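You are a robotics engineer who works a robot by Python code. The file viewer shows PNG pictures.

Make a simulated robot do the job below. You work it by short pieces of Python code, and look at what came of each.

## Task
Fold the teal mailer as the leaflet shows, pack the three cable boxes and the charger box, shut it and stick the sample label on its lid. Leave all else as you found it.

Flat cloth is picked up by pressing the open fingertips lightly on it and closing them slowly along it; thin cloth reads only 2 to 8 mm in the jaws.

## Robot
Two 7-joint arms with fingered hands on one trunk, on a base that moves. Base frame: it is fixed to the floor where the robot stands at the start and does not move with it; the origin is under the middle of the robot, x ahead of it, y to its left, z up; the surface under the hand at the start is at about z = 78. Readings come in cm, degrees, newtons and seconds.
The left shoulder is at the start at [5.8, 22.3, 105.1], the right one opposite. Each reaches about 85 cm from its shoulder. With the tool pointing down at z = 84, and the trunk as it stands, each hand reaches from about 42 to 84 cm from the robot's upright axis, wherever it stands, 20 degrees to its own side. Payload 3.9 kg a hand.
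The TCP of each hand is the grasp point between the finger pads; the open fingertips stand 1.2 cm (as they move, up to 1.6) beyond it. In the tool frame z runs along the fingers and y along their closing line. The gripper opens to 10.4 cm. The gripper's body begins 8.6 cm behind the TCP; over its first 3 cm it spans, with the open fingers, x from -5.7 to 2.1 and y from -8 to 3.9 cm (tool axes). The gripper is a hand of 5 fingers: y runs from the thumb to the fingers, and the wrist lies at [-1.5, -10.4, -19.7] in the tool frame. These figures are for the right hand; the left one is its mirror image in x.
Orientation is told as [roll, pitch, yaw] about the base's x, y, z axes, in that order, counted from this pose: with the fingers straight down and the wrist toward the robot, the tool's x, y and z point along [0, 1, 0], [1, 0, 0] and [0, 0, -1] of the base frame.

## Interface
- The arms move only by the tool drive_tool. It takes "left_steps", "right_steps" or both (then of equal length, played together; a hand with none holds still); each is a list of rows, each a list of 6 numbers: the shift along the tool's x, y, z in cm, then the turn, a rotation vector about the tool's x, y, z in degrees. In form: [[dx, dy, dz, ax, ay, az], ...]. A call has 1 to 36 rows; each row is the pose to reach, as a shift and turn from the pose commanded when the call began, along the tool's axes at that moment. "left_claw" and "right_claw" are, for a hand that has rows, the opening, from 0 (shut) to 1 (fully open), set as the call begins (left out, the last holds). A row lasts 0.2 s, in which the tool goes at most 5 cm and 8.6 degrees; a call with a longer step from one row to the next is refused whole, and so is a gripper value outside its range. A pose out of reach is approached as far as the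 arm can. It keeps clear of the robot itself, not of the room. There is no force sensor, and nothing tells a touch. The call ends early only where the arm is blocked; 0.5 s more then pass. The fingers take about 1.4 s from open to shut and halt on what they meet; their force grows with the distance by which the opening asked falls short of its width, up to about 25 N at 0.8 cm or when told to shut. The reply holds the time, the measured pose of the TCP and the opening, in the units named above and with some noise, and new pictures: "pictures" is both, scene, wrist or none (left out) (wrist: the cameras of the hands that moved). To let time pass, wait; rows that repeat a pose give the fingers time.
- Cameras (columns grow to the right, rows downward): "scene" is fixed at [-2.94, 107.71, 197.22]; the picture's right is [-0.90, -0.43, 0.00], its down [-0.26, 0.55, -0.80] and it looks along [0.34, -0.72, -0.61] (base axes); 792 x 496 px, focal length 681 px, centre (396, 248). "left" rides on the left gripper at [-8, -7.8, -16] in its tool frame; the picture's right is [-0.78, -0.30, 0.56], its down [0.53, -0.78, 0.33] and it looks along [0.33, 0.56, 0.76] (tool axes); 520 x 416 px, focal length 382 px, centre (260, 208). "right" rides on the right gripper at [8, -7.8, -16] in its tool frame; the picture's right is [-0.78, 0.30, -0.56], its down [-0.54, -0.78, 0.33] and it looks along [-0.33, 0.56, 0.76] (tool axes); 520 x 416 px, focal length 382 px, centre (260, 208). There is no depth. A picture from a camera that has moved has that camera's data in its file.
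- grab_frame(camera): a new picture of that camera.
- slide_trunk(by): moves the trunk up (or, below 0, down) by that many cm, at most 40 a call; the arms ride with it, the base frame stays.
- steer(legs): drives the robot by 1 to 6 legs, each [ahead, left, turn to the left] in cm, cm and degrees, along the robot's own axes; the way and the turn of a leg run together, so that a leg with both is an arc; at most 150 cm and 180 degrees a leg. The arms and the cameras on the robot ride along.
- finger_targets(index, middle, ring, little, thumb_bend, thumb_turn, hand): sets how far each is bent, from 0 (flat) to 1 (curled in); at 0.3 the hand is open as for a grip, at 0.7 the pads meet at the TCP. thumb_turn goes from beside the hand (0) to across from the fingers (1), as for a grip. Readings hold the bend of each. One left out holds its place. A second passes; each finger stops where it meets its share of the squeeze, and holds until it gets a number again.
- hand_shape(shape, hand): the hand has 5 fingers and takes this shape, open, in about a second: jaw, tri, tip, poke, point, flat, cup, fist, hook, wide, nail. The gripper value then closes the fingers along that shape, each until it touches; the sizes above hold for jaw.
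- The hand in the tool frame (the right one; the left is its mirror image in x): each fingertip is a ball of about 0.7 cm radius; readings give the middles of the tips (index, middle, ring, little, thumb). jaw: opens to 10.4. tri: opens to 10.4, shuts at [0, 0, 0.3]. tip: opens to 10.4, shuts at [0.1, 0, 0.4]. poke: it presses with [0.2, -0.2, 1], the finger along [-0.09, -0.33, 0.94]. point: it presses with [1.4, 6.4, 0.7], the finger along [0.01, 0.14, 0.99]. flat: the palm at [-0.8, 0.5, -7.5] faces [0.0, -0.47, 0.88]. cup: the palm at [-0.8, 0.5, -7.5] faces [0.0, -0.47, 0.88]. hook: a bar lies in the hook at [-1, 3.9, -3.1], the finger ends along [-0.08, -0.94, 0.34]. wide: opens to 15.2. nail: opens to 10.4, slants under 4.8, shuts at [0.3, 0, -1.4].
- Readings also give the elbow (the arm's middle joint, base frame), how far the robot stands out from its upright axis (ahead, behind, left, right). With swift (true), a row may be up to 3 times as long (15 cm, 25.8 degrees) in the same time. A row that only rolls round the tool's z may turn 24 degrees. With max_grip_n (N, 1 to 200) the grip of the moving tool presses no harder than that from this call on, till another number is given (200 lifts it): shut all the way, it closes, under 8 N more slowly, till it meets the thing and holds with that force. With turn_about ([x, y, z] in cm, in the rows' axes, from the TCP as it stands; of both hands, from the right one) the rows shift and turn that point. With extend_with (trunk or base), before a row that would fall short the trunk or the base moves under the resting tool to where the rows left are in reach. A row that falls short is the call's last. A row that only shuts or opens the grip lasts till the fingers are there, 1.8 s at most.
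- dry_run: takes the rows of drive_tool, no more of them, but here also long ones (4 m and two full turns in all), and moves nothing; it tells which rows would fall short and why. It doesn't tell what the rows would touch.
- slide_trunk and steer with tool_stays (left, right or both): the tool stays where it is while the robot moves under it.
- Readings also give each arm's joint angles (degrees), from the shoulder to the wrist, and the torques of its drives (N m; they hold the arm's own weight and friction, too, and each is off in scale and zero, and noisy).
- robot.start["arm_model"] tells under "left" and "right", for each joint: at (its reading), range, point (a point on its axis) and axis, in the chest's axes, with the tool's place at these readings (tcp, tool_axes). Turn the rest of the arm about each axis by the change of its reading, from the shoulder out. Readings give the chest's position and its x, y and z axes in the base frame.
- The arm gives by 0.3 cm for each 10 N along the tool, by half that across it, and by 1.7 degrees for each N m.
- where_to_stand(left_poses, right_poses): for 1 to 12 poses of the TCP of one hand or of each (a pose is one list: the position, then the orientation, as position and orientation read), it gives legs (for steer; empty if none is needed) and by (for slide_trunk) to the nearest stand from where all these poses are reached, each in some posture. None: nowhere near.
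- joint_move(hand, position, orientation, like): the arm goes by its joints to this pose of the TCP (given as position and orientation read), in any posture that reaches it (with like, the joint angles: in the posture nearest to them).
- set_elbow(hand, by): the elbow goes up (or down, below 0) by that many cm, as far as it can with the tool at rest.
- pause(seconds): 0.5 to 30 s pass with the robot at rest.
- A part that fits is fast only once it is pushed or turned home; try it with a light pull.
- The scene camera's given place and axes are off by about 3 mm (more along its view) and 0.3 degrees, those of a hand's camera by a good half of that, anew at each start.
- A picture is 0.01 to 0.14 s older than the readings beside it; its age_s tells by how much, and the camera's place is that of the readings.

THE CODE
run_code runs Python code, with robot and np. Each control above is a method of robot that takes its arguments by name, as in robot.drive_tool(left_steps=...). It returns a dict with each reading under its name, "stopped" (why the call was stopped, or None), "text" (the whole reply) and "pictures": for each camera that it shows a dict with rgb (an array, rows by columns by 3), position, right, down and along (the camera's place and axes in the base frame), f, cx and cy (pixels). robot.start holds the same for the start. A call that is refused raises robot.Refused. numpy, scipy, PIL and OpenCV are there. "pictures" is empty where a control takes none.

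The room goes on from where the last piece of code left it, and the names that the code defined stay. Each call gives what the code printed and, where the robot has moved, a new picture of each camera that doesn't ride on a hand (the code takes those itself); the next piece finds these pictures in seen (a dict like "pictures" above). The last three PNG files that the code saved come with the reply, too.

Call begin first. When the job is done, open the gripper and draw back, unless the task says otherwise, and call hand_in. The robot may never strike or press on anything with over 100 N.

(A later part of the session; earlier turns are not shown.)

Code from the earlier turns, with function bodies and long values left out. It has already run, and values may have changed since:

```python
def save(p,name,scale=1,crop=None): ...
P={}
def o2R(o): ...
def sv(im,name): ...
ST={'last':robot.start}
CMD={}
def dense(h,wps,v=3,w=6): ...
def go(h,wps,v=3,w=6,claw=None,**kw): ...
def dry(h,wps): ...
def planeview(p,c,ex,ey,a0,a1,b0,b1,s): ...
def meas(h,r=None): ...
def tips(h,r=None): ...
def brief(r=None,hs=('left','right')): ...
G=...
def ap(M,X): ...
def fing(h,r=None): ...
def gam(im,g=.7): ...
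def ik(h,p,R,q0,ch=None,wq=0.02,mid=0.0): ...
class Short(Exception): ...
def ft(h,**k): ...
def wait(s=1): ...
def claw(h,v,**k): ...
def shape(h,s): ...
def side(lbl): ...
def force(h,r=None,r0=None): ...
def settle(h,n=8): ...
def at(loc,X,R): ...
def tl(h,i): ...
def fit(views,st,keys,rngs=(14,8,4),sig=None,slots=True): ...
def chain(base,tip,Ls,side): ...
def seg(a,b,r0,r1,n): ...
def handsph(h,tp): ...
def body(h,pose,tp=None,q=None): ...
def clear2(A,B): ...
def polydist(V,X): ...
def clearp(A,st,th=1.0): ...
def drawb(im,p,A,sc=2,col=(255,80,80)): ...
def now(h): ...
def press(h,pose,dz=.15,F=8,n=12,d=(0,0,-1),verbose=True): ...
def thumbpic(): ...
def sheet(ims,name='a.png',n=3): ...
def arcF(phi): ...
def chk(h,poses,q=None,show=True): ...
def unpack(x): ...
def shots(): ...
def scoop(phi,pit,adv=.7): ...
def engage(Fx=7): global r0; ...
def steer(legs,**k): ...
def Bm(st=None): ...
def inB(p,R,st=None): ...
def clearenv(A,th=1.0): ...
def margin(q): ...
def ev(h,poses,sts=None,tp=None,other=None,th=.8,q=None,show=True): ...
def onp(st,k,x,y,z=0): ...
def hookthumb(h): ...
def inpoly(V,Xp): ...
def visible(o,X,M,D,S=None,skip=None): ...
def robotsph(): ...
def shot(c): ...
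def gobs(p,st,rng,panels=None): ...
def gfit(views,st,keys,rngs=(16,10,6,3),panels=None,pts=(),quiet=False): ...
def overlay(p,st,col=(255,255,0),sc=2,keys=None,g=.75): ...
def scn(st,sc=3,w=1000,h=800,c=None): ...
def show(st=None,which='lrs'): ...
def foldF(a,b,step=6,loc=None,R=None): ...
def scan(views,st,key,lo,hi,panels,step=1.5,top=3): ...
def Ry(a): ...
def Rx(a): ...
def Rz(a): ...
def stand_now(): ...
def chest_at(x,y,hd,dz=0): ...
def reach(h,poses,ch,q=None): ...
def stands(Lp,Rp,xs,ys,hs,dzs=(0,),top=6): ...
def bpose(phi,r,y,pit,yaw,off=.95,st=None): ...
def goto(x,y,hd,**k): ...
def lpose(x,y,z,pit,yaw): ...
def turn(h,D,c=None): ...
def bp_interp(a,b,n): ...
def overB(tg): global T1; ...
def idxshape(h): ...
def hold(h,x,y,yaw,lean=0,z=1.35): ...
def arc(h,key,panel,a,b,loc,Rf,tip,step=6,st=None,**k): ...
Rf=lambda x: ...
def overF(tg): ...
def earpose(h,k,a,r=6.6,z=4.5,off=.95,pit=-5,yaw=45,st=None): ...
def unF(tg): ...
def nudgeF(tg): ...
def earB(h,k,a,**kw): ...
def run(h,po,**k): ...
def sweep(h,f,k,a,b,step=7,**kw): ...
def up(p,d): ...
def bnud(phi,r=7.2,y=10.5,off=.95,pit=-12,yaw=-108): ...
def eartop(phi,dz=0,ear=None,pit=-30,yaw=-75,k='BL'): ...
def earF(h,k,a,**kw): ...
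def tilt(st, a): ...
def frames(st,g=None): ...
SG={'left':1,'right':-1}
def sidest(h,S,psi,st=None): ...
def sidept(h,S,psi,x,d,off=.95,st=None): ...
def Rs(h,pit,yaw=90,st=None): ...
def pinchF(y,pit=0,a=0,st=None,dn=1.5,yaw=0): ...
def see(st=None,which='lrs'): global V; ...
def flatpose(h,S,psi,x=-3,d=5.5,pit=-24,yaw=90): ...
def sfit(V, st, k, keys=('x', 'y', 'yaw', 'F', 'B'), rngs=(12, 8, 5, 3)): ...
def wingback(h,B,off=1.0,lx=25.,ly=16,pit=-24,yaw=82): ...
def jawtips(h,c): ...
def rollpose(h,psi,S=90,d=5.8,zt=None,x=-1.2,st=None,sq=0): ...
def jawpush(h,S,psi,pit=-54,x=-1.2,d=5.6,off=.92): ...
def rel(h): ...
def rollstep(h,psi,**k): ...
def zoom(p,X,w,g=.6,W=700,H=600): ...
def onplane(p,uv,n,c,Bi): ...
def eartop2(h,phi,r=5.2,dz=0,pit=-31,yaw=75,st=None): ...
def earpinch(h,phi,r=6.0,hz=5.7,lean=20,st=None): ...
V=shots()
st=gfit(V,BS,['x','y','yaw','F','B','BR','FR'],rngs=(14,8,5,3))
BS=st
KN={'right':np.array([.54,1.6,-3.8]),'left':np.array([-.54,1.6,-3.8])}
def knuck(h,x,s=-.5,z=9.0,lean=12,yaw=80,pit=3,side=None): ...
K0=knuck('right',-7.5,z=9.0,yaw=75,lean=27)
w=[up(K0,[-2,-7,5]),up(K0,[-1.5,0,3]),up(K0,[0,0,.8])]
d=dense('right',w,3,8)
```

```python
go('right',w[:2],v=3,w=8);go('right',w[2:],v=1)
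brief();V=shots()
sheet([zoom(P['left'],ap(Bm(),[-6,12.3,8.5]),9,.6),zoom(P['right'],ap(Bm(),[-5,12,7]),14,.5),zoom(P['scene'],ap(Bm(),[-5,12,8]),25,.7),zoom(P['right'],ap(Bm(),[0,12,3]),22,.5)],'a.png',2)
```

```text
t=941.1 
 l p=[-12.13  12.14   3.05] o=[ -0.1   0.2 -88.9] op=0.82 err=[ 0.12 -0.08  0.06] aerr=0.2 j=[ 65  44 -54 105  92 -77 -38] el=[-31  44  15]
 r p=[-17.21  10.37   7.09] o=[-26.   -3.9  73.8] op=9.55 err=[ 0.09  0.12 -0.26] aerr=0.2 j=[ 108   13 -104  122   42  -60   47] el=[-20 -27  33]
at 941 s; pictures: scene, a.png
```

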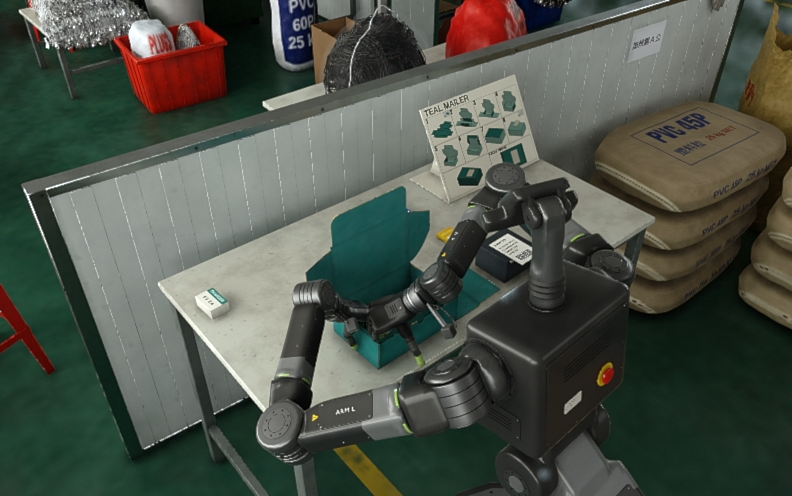

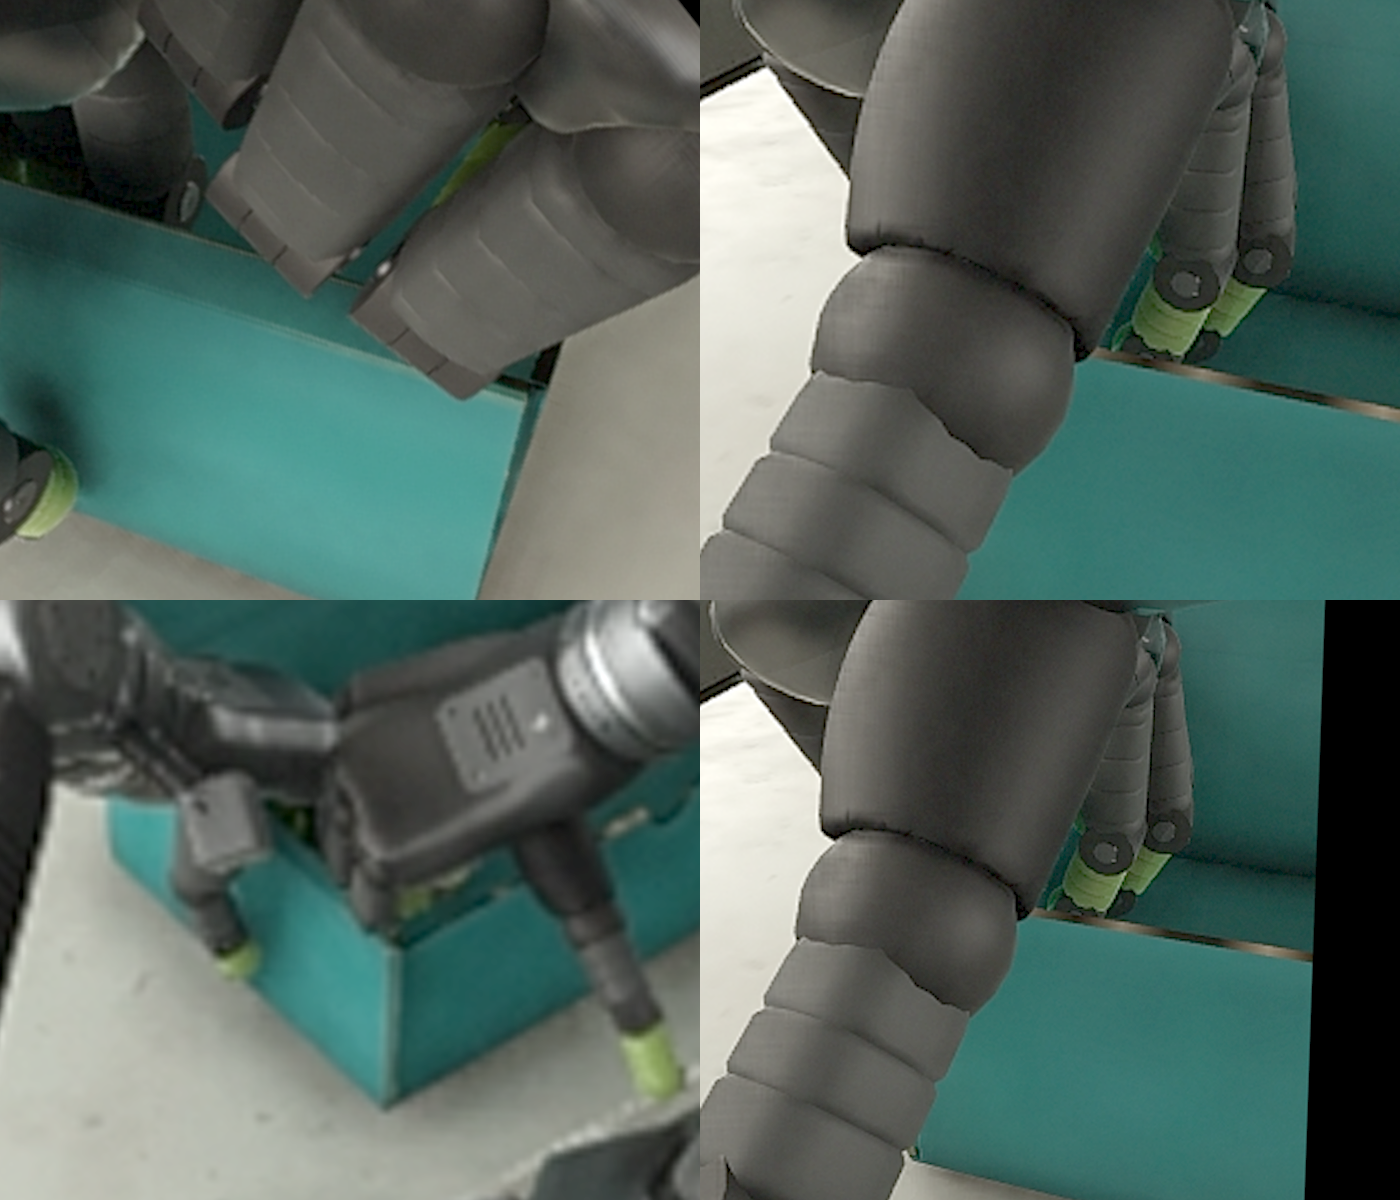

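```python
def kz(h):
    p,R=meas(h);return ap(np.linalg.inv(Bm()),p+R@KN[h])
rK=go('right',[up(K0,.6)],v=.3)
dzK=.6
def pressK(Fmax,step=.2,n=14,h='right'):
    global dzK
    for i in range(n):
        dzK-=step;go(h,[up(K0,dzK)]);f=force(h,None,rK);print('%.2f'%dzK,kz(h),f,ST['last'][h+'_finger bend'] if h+'_finger bend' in ST['last'] else '')
        if f[2]>Fmax: break
pressK(22)
fing('right');print(rel('left'))
V=shots();sheet([zoom(P['left'],ap(Bm(),[-6,12.3,8.5]),9,.6),zoom(P['scene'],ap(Bm(),[-5,12,8]),25,.7)],'a.png',2)
```

```text
0.40 [-7.52 12.59 10.12] [0.1  0.73 0.66] 
0.20 [-7.56 12.54 10.09] [1.13 1.08 2.83] 
-0.00 [-7.44 12.49 10.01] [-1.3   0.82  6.42] 
-0.20 [-7.35 12.5  10.06] [2.16 2.47 9.84] 
-0.40 [-7.52 12.49  9.91] [-0.49  1.22 11.04] 
-0.60 [-7.4  12.51  9.77] [ 0.2   2.9  13.63] 
-0.80 [-7.47 12.86  9.82] [ 3.19  8.31 15.14] 
-1.00 [-7.45 12.74  9.66] [-1.43  3.01 17.98] 
-1.20 [-7.45 13.02  9.7 ] [ 3.38 11.14 18.21] 
-1.40 [-7.64 12.74  9.72] [ 1.16  2.99 23.08] 
right fingers op 9.51 bend [1.0, 1.0, 1.0, 1.0, 0.22, 0.03] tips [[0.55, -0.26, -5.73], [-0.98, -0.8, -5.83], [-2.47, -0.95, -6.28], [-3.85, -1.04, -6.66], [10.79, -3.6, -8.39]]
[[-1.25 -1.44  2.59]
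 [ 0.57 -1.39  2.59]
 [ 2.04 -1.68  3.02]
 [ 3.58 -1.48  4.15]
 [-0.8   0.95  2.63]]
at 949 s; pictures: scene, a.png
```

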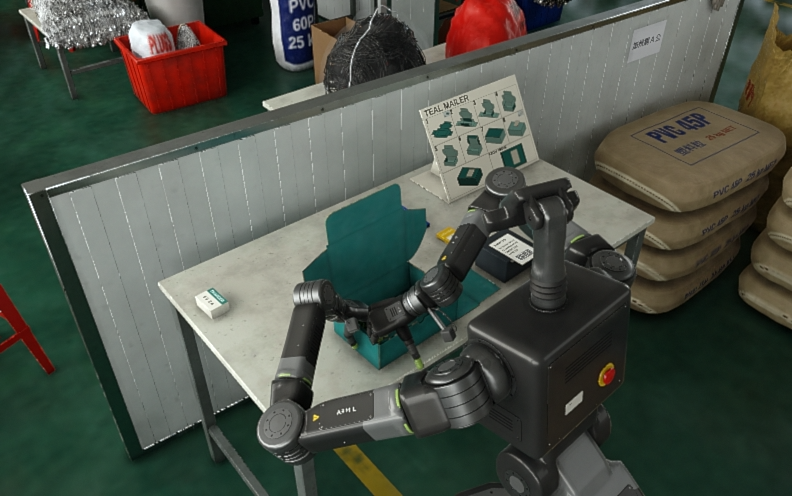

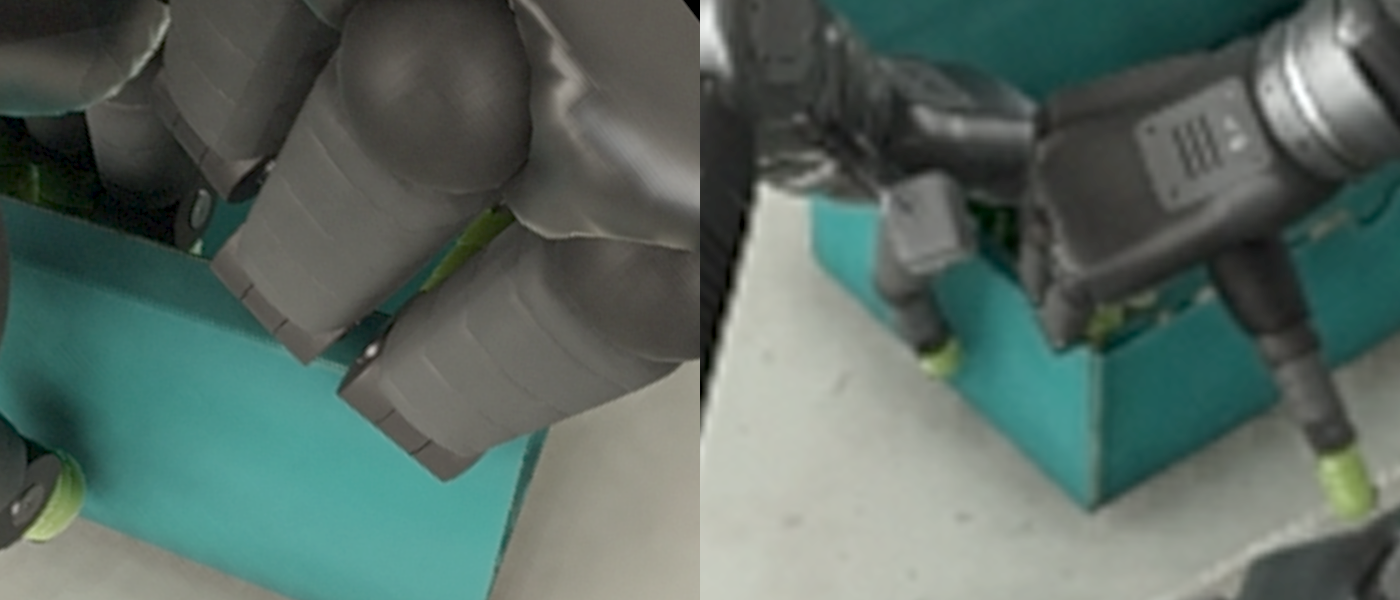

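```python
pressK(30,n=4)
claw('left',.32);wait(.6);print(rel('left'))
go('right',[up(K0,.8)],v=.4)
go('right',[up(K0,[-1.5,0,3]),up(K0,[-2,-7,5]),up(K0,[0,-18,6])],v=3)
V=shots();st=gfit(V,dict(BS,B=85),['x','y','yaw','F','B','BR','FR'],rngs=(14,8,5,3));BS=st
sheet([zoom(P['right'],ap(Bm(),[0,12,3]),22,.45,1200,800)],'a.png',1);show(BS,'ls')
```

```text
-1.60 [-7.46 12.91  9.55] [ 3.41  8.34 24.8 ] 
-1.80 [-7.46 12.76  9.56] [ 1.68  4.77 28.95] 
-2.00 [-7.51 13.16  9.5 ] [ 1.04  7.5  30.78] 
[[-1.28 -2.76  2.8 ]
 [ 0.57 -2.69  2.76]
 [ 2.03 -2.63  3.15]
 [ 3.62 -2.77  4.42]
 [-0.88  2.21  2.98]]
[113, 189, 376] med 0.57 {'x': -11.87, 'y': -0.49, 'yaw': -1.21, 'F': 89.89, 'B': 85.37, 'BR': 93.59, 'FR': 92.46}
at 958 s; pictures: scene, a.png, l.png, s.png
```

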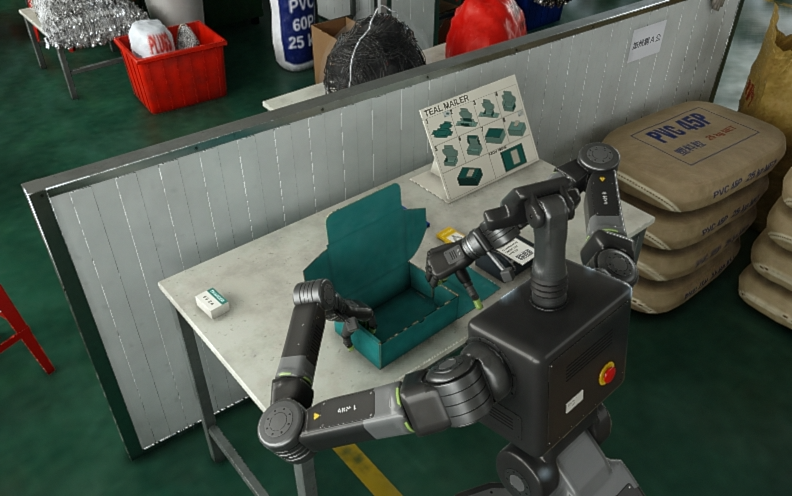

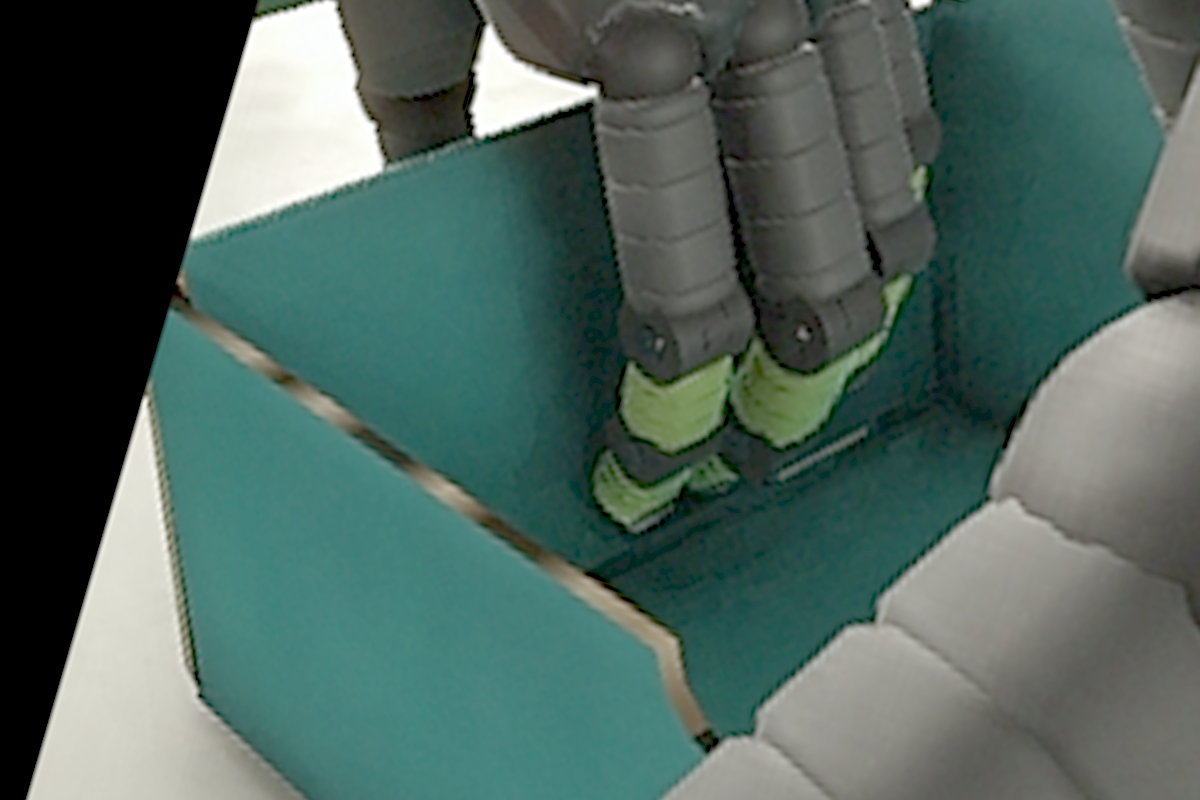

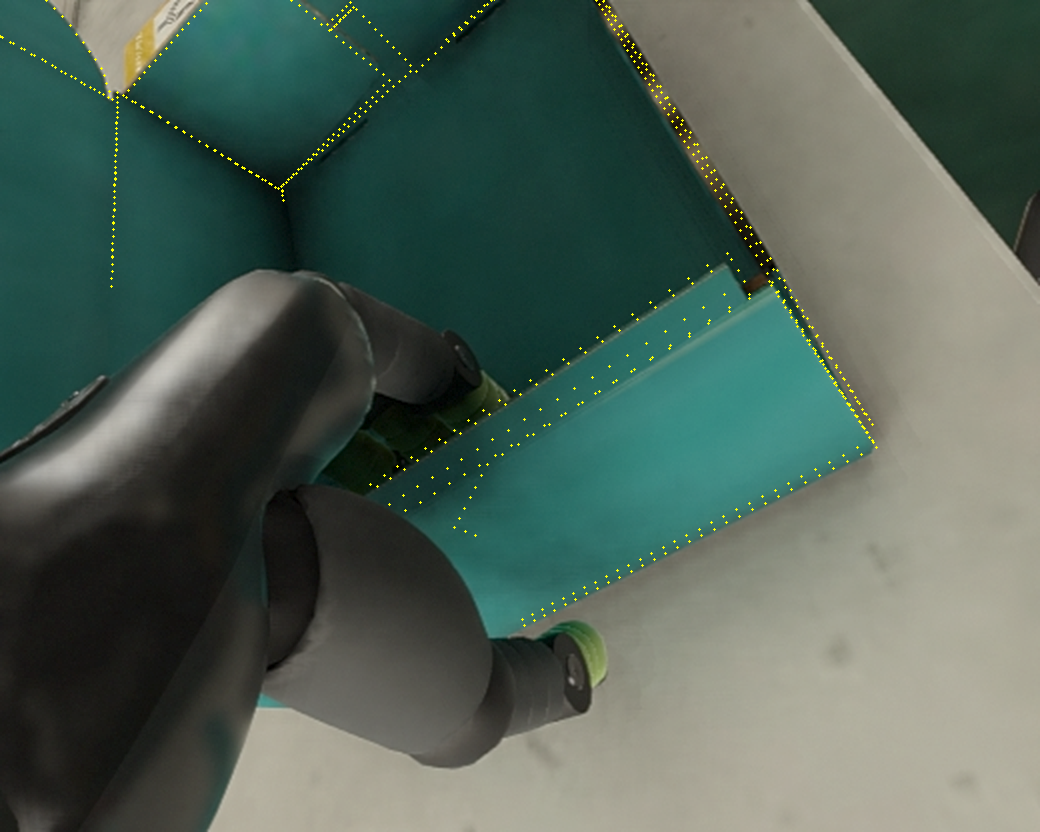

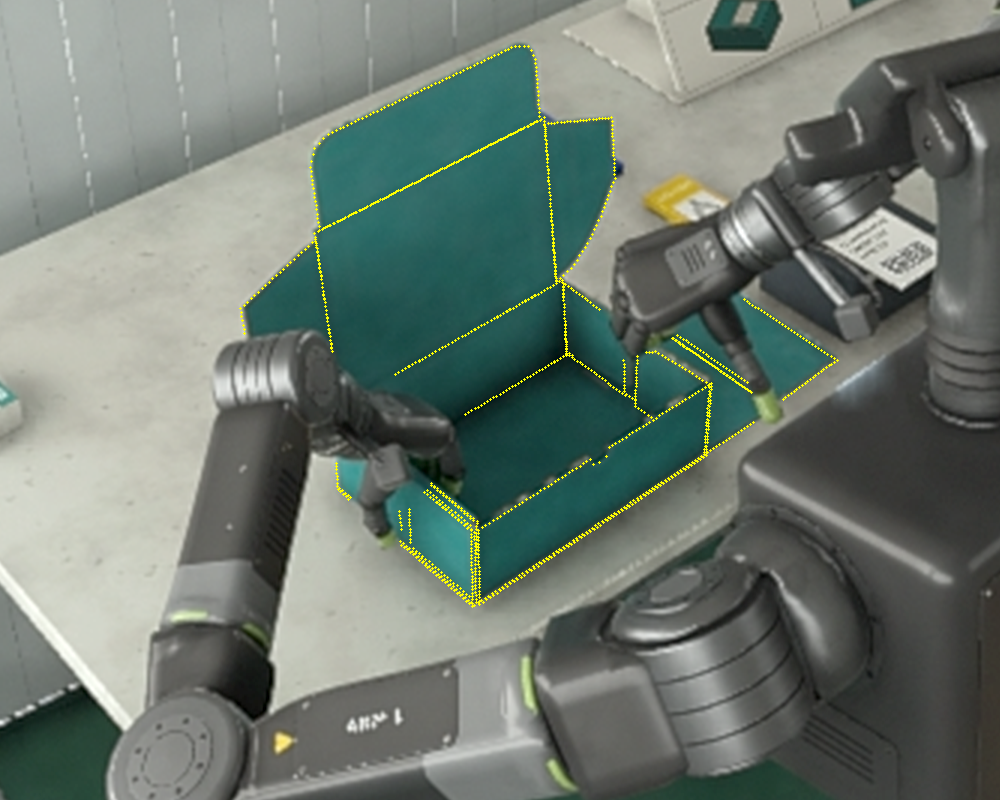

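```python
z1=zoom(P['right'],ap(Bm(),[2,12,2]),14,.45,1000,600)
claw('left',.55);wait(.8);print(rel('left'))
V=shots()
z2=zoom(P['right'],ap(Bm(),[2,12,2]),14,.45,1000,600)
sheet([z1,z2],'a.png',1);show(BS,'l')
```

```text
[[-0.95 -3.77  2.55]
 [ 0.76 -3.85  2.5 ]
 [ 2.33 -3.67  3.  ]
 [ 4.01 -4.04  4.14]
 [-0.63  3.48  2.68]]
at 960 s; pictures: scene, a.png, l.png
```

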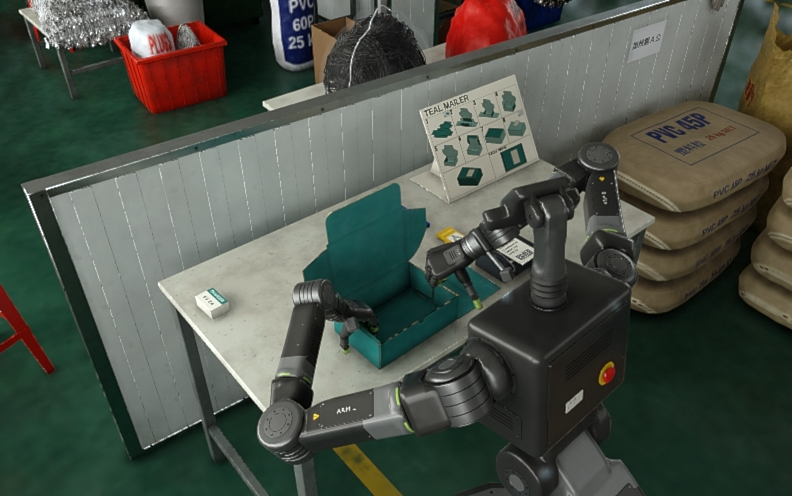

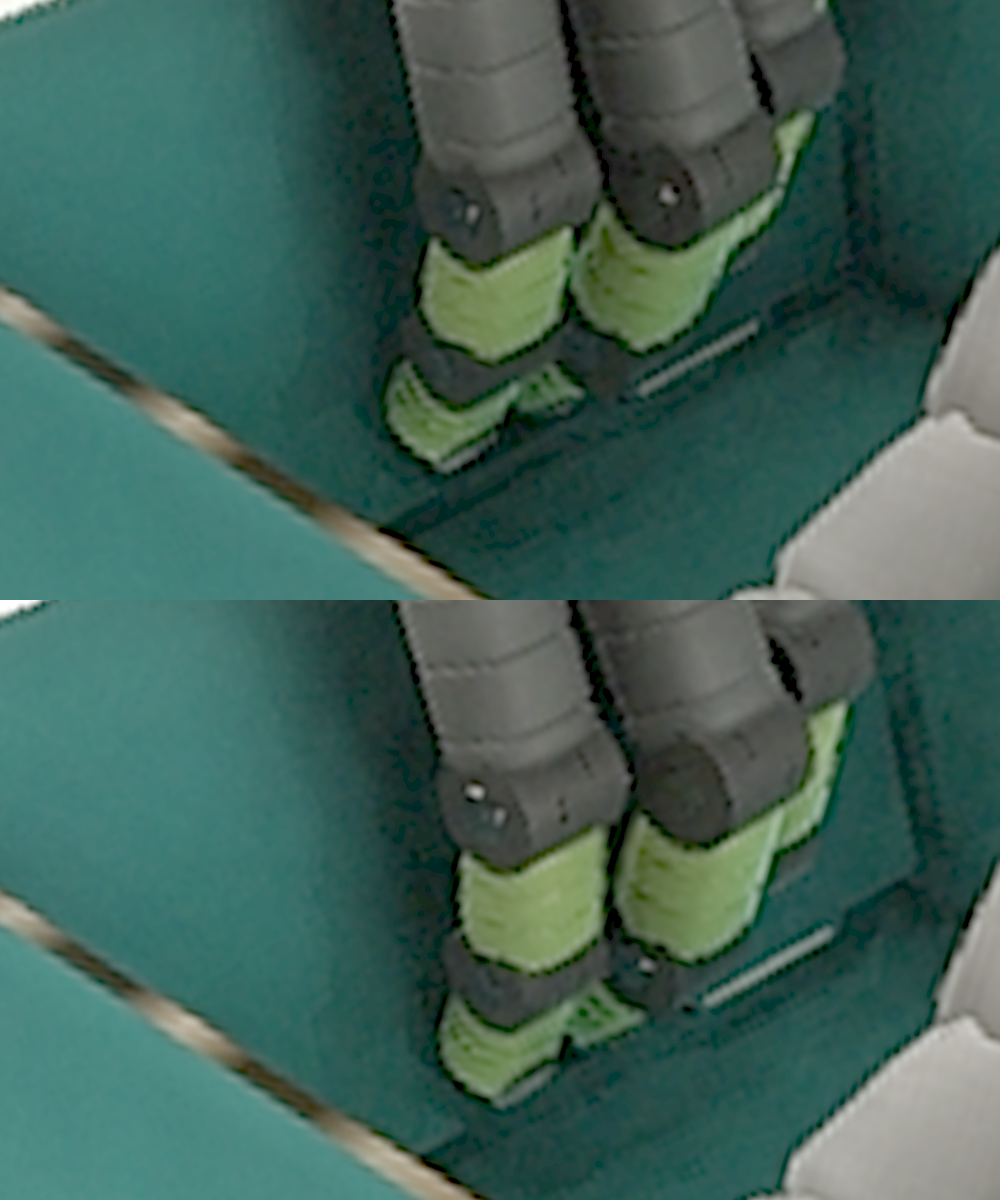

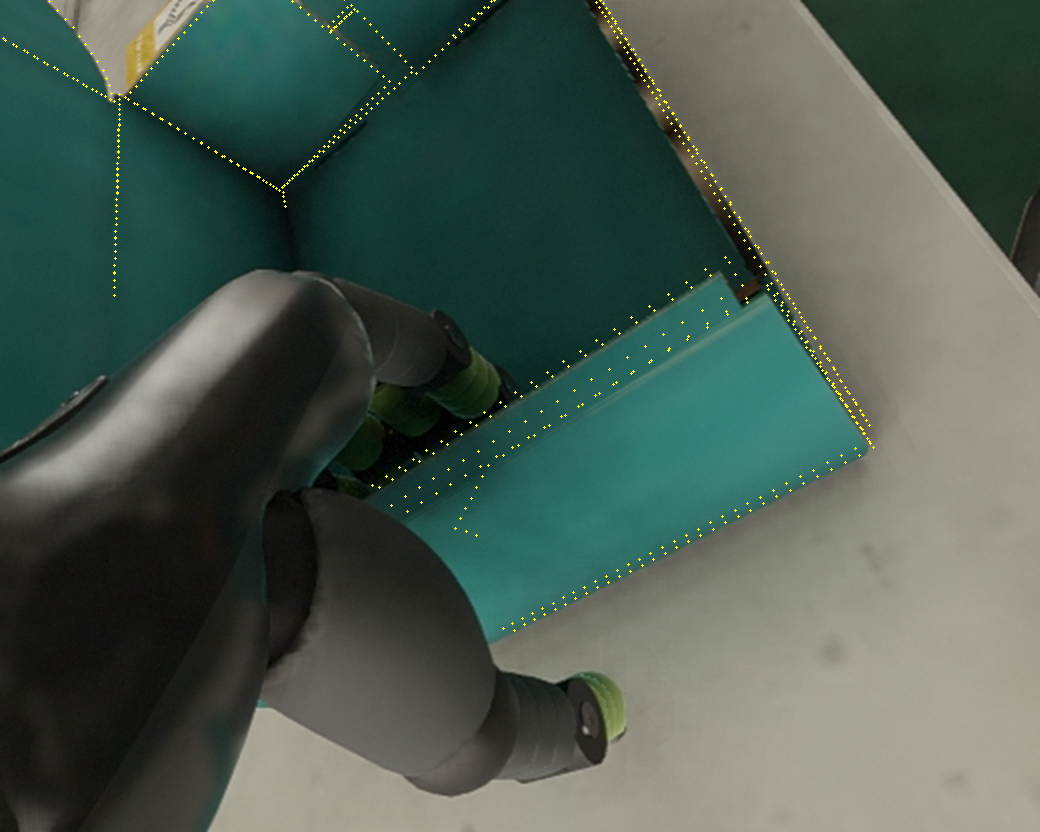

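```python
CAMT={'right':(np.array([8,-7.8,-16.]),np.array([-.33,.56,.76])),'left':(np.array([-8,-7.8,-16.]),np.array([.33,.56,.76]))}
shape('right','fist');settle('right');fing('right')
Xt=onp(BS,'IR',-4.5,-30.1,0)
cands=[]
for pit,yaw,off in ((10,60,[2,5,0]),(0,90,[0,3,0]),(15,30,[3,3,0])):
    R=o2R([0,pit,yaw]);c,a=CAMT['right']
    p=Xt+off-R@(c+a*21)
    print(p,p+R@c);cands.append((p,R))
    ev('right',[(p,R)],BS,None,now('left'),th=2.5)
```

```text
right fist op 9.62 bend [1.0, 1.0, 1.0, 1.0, 0.86, 0.85] tips [[0.56, -0.54, -5.73], [-1.0, -0.71, -5.69], [-2.47, -0.95, -6.28], [-3.77, -1.02, -6.72], [2.03, 1.82, -1.85]]
[-16.03 -29.41   0.84] [-25.41 -29.65  17.95]
  0 [ 94  76 -97 114  96 -55 -26] e=0.0 | IR/thumbtip:1.4+ table/thumbtip:1.6 printer/thumb:1.2 printer/little:1.3 printer/littletip:0.6 printer/palm:2.0 printer/ringtip:1.3 printer/middletip:2.1 printer/ring:1.6 (29.9, 'palm', 'index')
[-15.93 -31.45   0.15] [-23.93 -39.25  16.15]
  0 [ 89  74 -93  99 122 -65 -77] e=0.0 | IR/thumb:2.3+ IR/thumbtip:1.1+ table/thumb:2.0 table/thumbtip:1.3 printer/thumb:-1.5 printer/little:0.3 printer/littletip:-0.7 printer/palm:0.4 printer/thumbtip:-0.4 printer/indextip:-0.2 printer/middle:0.5 printer/middletip:-0.4 printer/ringtip:-0.6 printer/index:0.5 printer/wrist:1.5 printer/ring:0.0 (32.7, 'palm', 'index')
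[-16.79 -30.33   1.18] [-23.73 -25.1   18.65]
  0 [ 95  77 -96 120  78 -60  15] e=0.0 | IR/thumbtip:1.6+ table/thumbtip:1.7 printer/thumb:1.5 printer/little:-0.8 printer/littletip:-0.8 printer/palm:-0.3 printer/indextip:2.4 printer/middle:1.2 printer/middletip:1.0 printer/ringtip:-0.3 printer/index:2.4 printer/ring:-0.2 (32.0, 'palm', 'index')
at 963 s; pictures: scene
```

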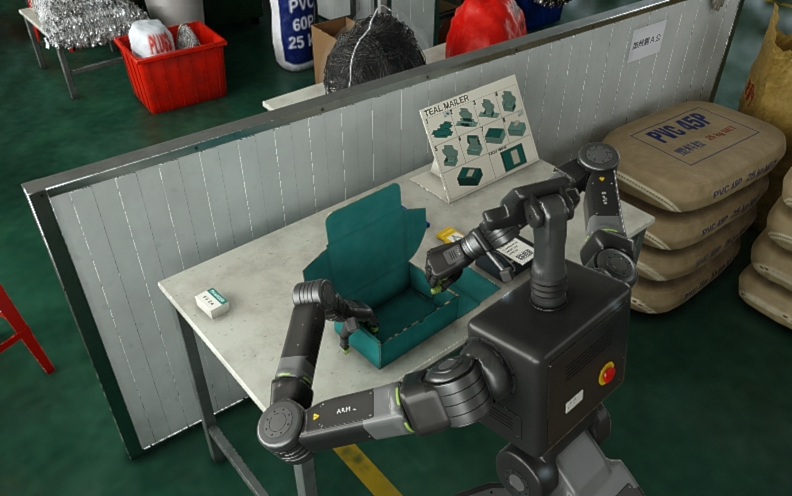

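```python
claw('left',.85);wait(.8)
p,R=CMD['left']
go('left',[(p+[0,-.8,1.5],R),(p+[0,-1,5],R),(p+[0,2,10],R)],v=1)
V=shots()
st=dict(BS,PL=55,IL=80,SL=85)
st=gfit(V,st,['x','y','yaw','F','B','SL','IL'],rngs=(20,14,8,5,3));show(st,'lrs')
```

```text
[192, 219, 377] med 0.62 {'x': -11.94, 'y': -0.57, 'yaw': -1.17, 'F': 90.09, 'B': 85.07, 'SL': 89.85, 'IL': 101.87}
at 967 s; pictures: scene, l.png, r.png, s.png
```

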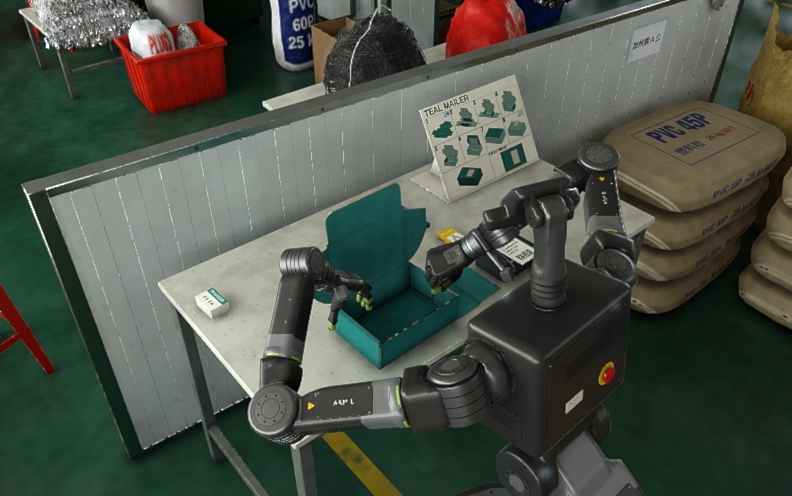

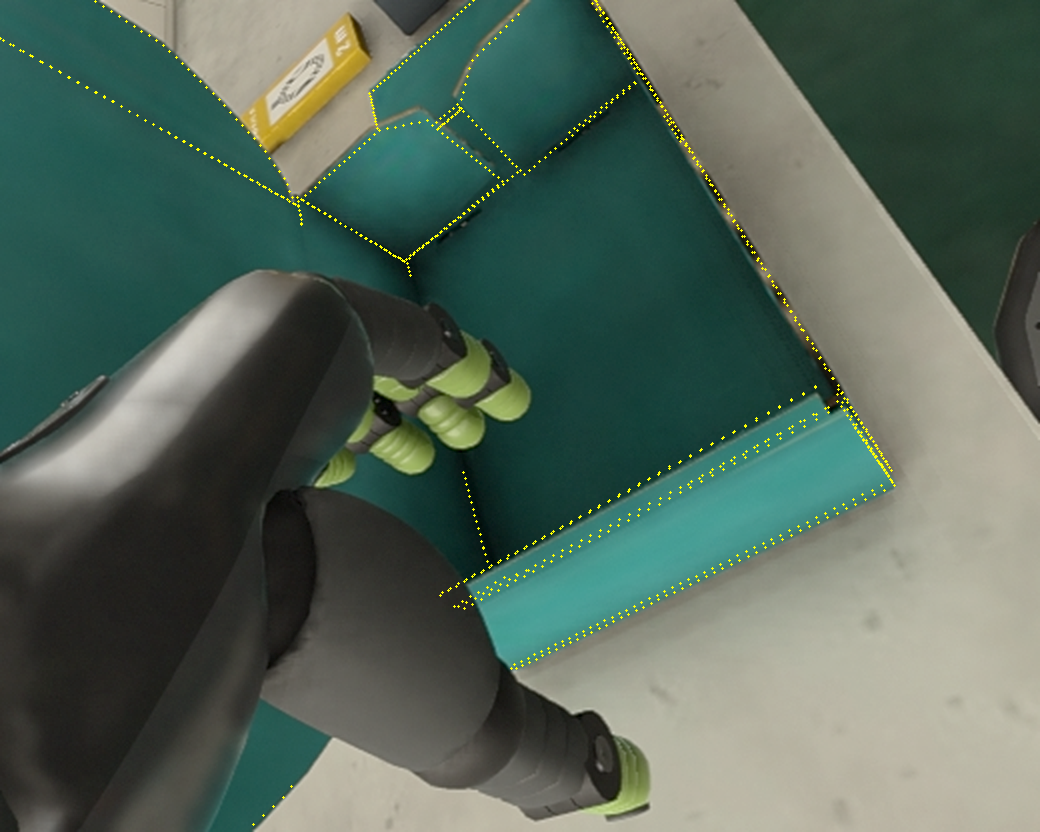

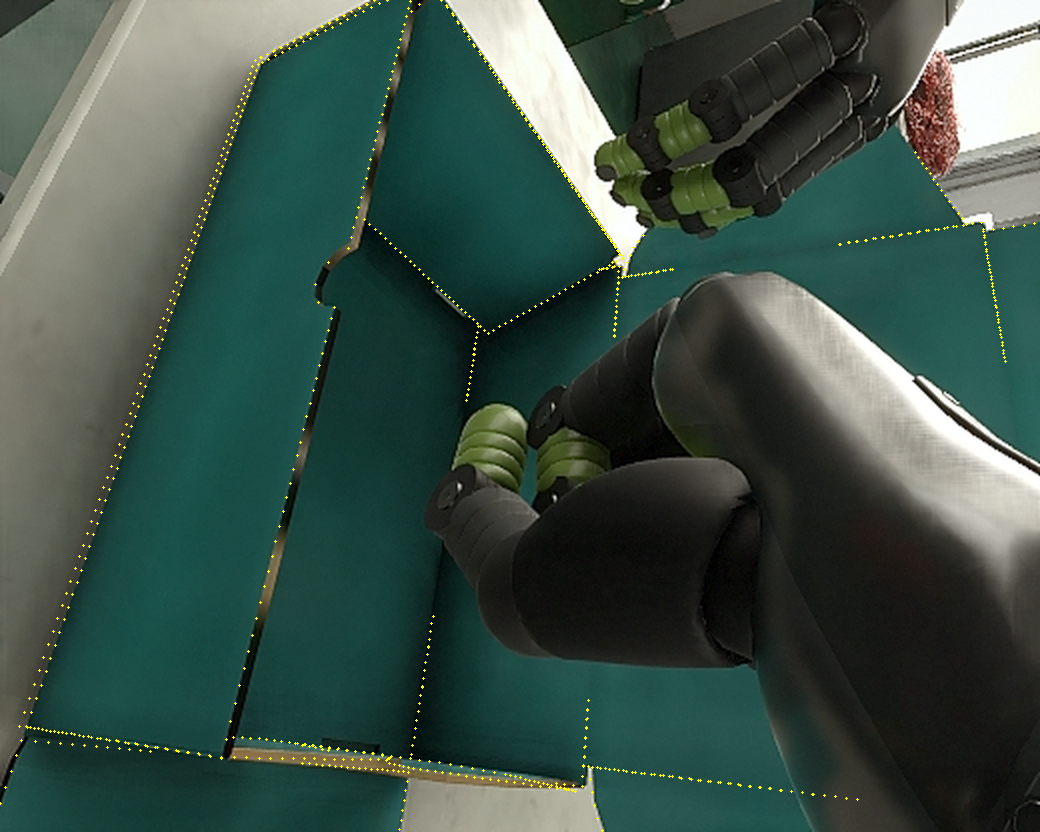

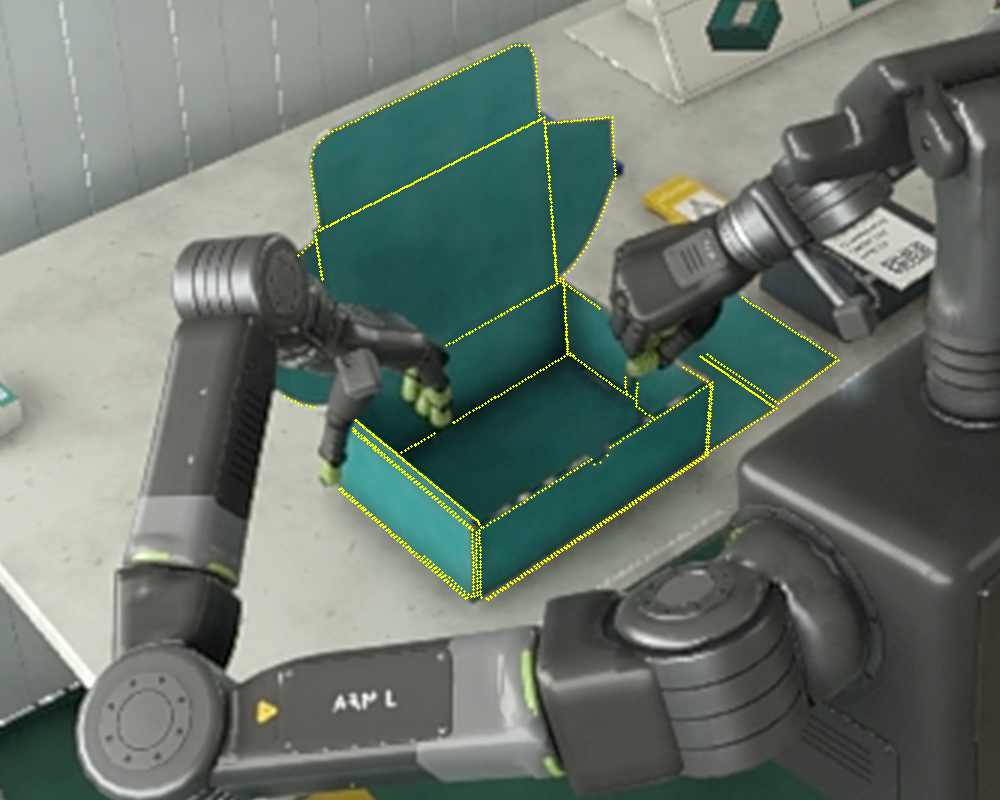

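```python
BS=st
CX={'right':np.array([[-.78,.30,-.56],[-.54,-.78,.33],[-.33,.56,.76]]),'left':np.array([[-.78,-.30,.56],[.53,-.78,.33],[.33,.56,.76]])}
def camsearch(h,C,X,pits,yaws,rolls=(0,),st=None,top=5,other=True):
    out=[];q0=np.array(ST['last'][h+'_joint angles']);oh=now('left' if h=='right' else 'right')
    for rol in rolls:
      for pit in pits:
        for yaw in yaws:
            R=o2R([rol,pit,yaw]);p=np.array(C,float)-R@CAMT[h][0]
            v=CX[h]@(R.T@(np.array(X,float)-C));u=v[:2]/v[2]*382+[260,208]
            if v[2]<3 or not(40<u[0]<480 and 40<u[1]<376): continue
            A=body(h,(p,R));d=np.array(X,float)-C;L=np.linalg.norm(d);d/=L
            Sx=A[0][np.array(A[1])!='cam'];t=np.clip((Sx[:,:3]-C)@d,0,L);occ=(np.linalg.norm(Sx[:,:3]-C-t[:,None]*d,axis=1)-Sx[:,3]).min()
            if occ<.8: continue
            q,e,pts=ik(h,p,R,q0,mid=.03)
            if e>.1: continue
            A=body(h,(p,R),None,q)
            if clearp(A,st or BS,1.5) or clearenv(A,1.5) or clear2(A,oh)[0]<2: continue
            out.append((round(margin(q),1),rol,pit,yaw,np.round(u),round(occ,1),np.round(p,1),np.round(q),np.round(pts[3]),np.round(pts[5])))
    out.sort(key=lambda o:-o[0])
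    for o in out[:top]: print(o)
    return out
p,R=CMD['left'];go('left',[(p+[0,14,2],R)],v=3)
Xs=ap(Bm(),[-8.25,12.5,8.7])
o1=camsearch('right',Xs+[-10,-3,7],Xs,range(-60,1,10),range(0,91,15),(0,-20,20))
o2=camsearch('left',Xs+[-10,3,6],Xs,range(-60,1,10),range(-90,1,15),(0,-20,20))
```

```text
(24.0, -20, -40, 60, array([126., 371.]), np.float64(3.6), array([-11.7,  14.6,  11.3]), array([ 75.,  18., -85., 120.,  -3., -58.,  58.]), array([-24., -30.,  16.]), array([-26.,  -0.,  19.]))
(19.2, -20, -40, 45, array([ 70., 295.]), np.float64(4.7), array([-10.9,   9.7,  11.3]), array([ 74.,  19., -87., 125.,  -9., -77.,  63.]), array([-24., -30.,  15.]), array([-29.,  -1.,  19.]))
(16.3, -20, -30, 30, array([ 54., 165.]), np.float64(6.1), array([-12.3,   4.3,   8.9]), array([ 81.,  17., -93., 128.,   2., -98.,  70.]), array([-22., -29.,  19.]), array([-31.,  -0.,  20.]))
(9.2, 20, -20, -60, array([296., 255.]), np.float64(2.7), array([-12.9,  11.6,   5.8]), array([ 44.,  55., -46., 135.,  40., -51.,   7.]), array([-40.,  49.,  13.]), array([-26.,  23.,  20.]))
(7.1, 0, -50, -30, array([405., 336.]), np.float64(4.1), array([-11. ,  13.4,  10.4]), array([ 10.,  42., -17., 137.,  16., -32.,  26.]), array([-50.,  44.,   3.]), array([-29.,  26.,  15.]))
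(4.9, -20, -50, 0, array([451., 321.]), np.float64(5.4), array([-11.3,  17.1,   9.3]), array([ -2.,  27.,  -7., 139.,   5., -34.,  33.]), array([-56.,  37.,  -1.]), array([-32.,  25.,  13.]))
(4.8, 20, -50, -45, array([470., 337.]), np.float64(5.7), array([-10.5,  14.1,  12.8]), array([ 14.,  44., -18., 139.,  12., -34.,  21.]), array([-48.,  45.,   5.]), array([-29.,  25.,  17.]))
(4.4, 20, -40, -45, array([424., 274.]), np.float64(5.3), array([-10.9,  14.5,  10.3]), array([ 22.,  52., -27., 140.,  14., -42.,  26.]), array([-46.,  48.,   8.]), array([-29.,  25.,  18.]))
at 969 s; pictures: scene
```

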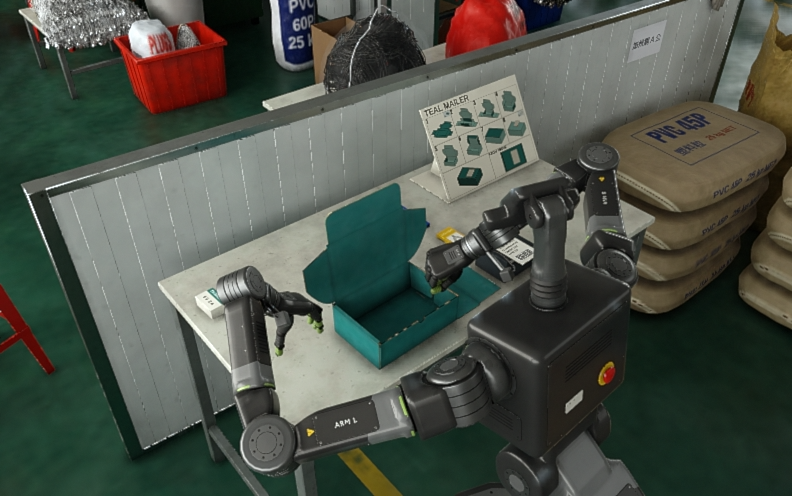

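```python
R=o2R([-20,-40,45]);p=Xs+[-10,-3,7]-R@CAMT['right'][0]
w=[(p+[0,-8,4],R),(p+[0,0,1],R)]
d=dense('right',w,3,8);print(ev('right',d,BS,None,now('left'),th=2,show=False));
for q_ in d: 
    c_=clearp(body('right',q_),BS,1.5)
    if c_: print(c_)
go('right',w,w=8);brief()
V=shots()
Mb=Bm()
pv=planeview(P['right'],ap(Mb,[-8.25,12.5,8.5]),-Mb[:3,1],Mb[:3,2],-2,3,-2.5,1.5,200)
print(type(pv));
im=gam(pv if not isinstance(pv,dict) else pv['rgb'],.6)
sv(im,'a.png');show(BS,'r')
```

```text
(0.00011833509055608803, 3.601697042415765)
t=971.3 
 l p=[-12.15  28.26  14.95] o=[ -0.1   0.2 -88.9] op=8.99 err=[ 0.09  0.04 -0.04] aerr=0.2 j=[ 73  60 -41  97 110 -95 -50] el=[-36  50  21]
 r p=[-10.97   9.86  11.95] o=[-20.  -39.8  45. ] op=9.62 err=[-0.03  0.14 -0.34] aerr=0.2 j=[ 88  17 -96 126  -4 -80  74] el=[-22 -30  21]
<class 'numpy.ndarray'>
at 971 s; pictures: scene, a.png, r.png
```

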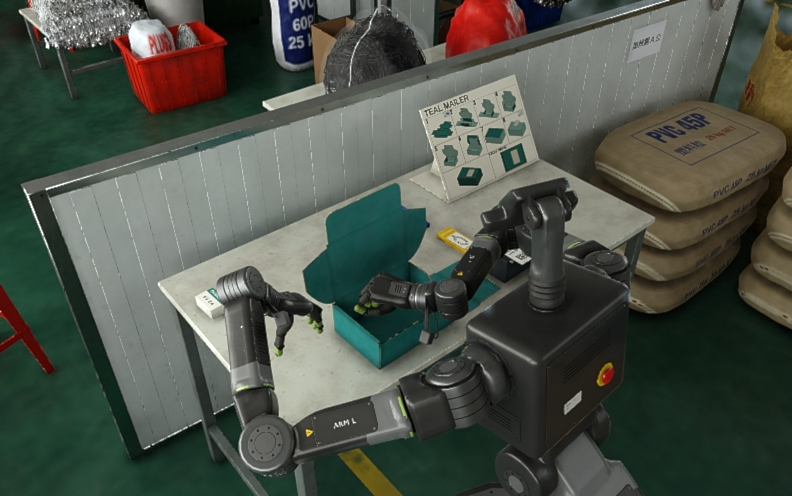

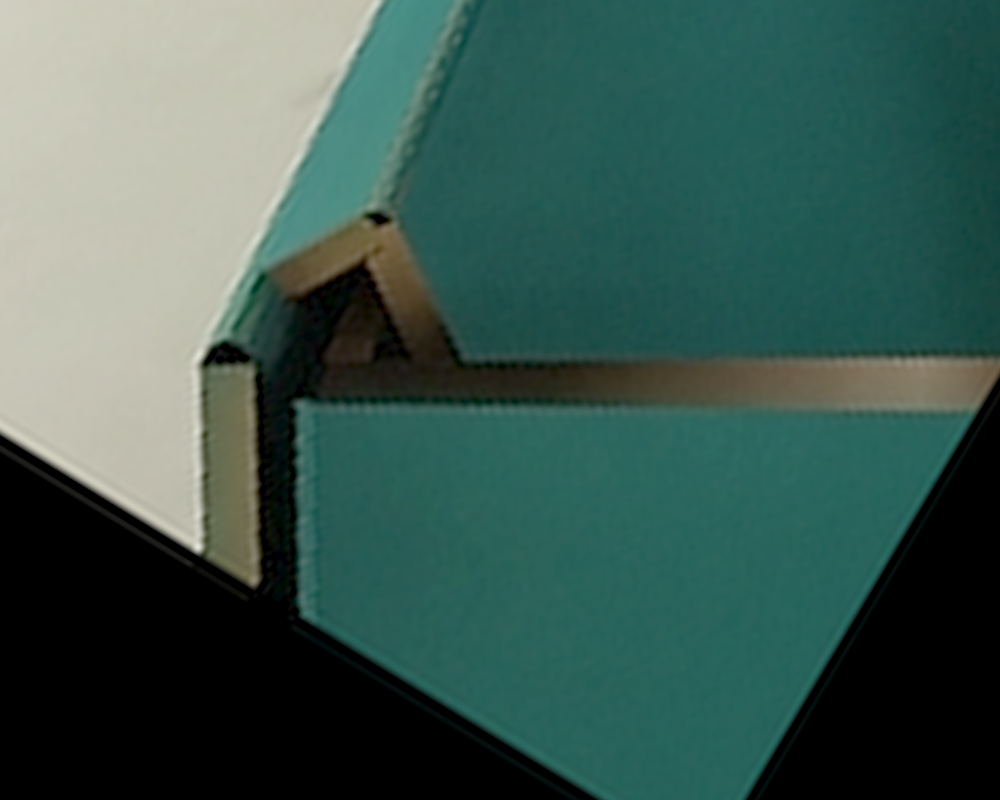

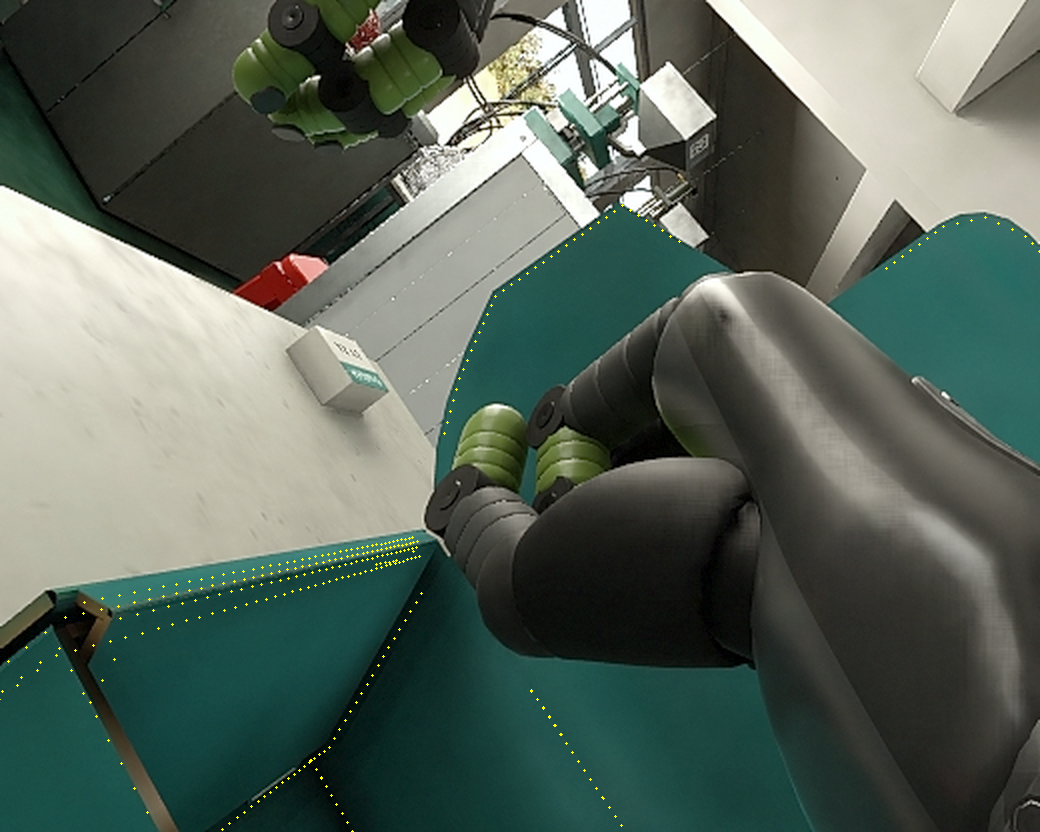

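```python
BS.update(PL=63,IL=92,SL=89.5)
shape('left','nail');claw('left',.4,max_grip_n=200);settle('left');fing('left')
go('left',[(np.array([-14,25,5.]),o2R([0,0,-90]))],v=3)
V=shots();t=tips('left');print(t)
pv=planeview(P['right'],np.array([t[0][0],25,5]),np.array([0,-1.,0]),np.array([0,0,1.]),-7,7,-3,11,65)
sv(gam(pv,.6),'a.png');save(P['left'],'b.png',2)
```

```text
left nail op 4.22 bend [0.63, 0.93, 0.95, 0.96, 0.42, 1.0] tips [[-0.17, 2.81, -1.34], [0.89, -0.46, -4.71], [2.47, -0.66, -5.61], [3.74, -0.77, -6.18], [-0.13, -2.96, -1.51]]
[[-14.05  22.09   6.23]
 [-13.    25.37   9.59]
 [-11.43  25.58  10.5 ]
 [-10.16  25.69  11.07]
 [-14.01  27.86   6.38]]
at 977 s; pictures: scene, a.png, b.png
```

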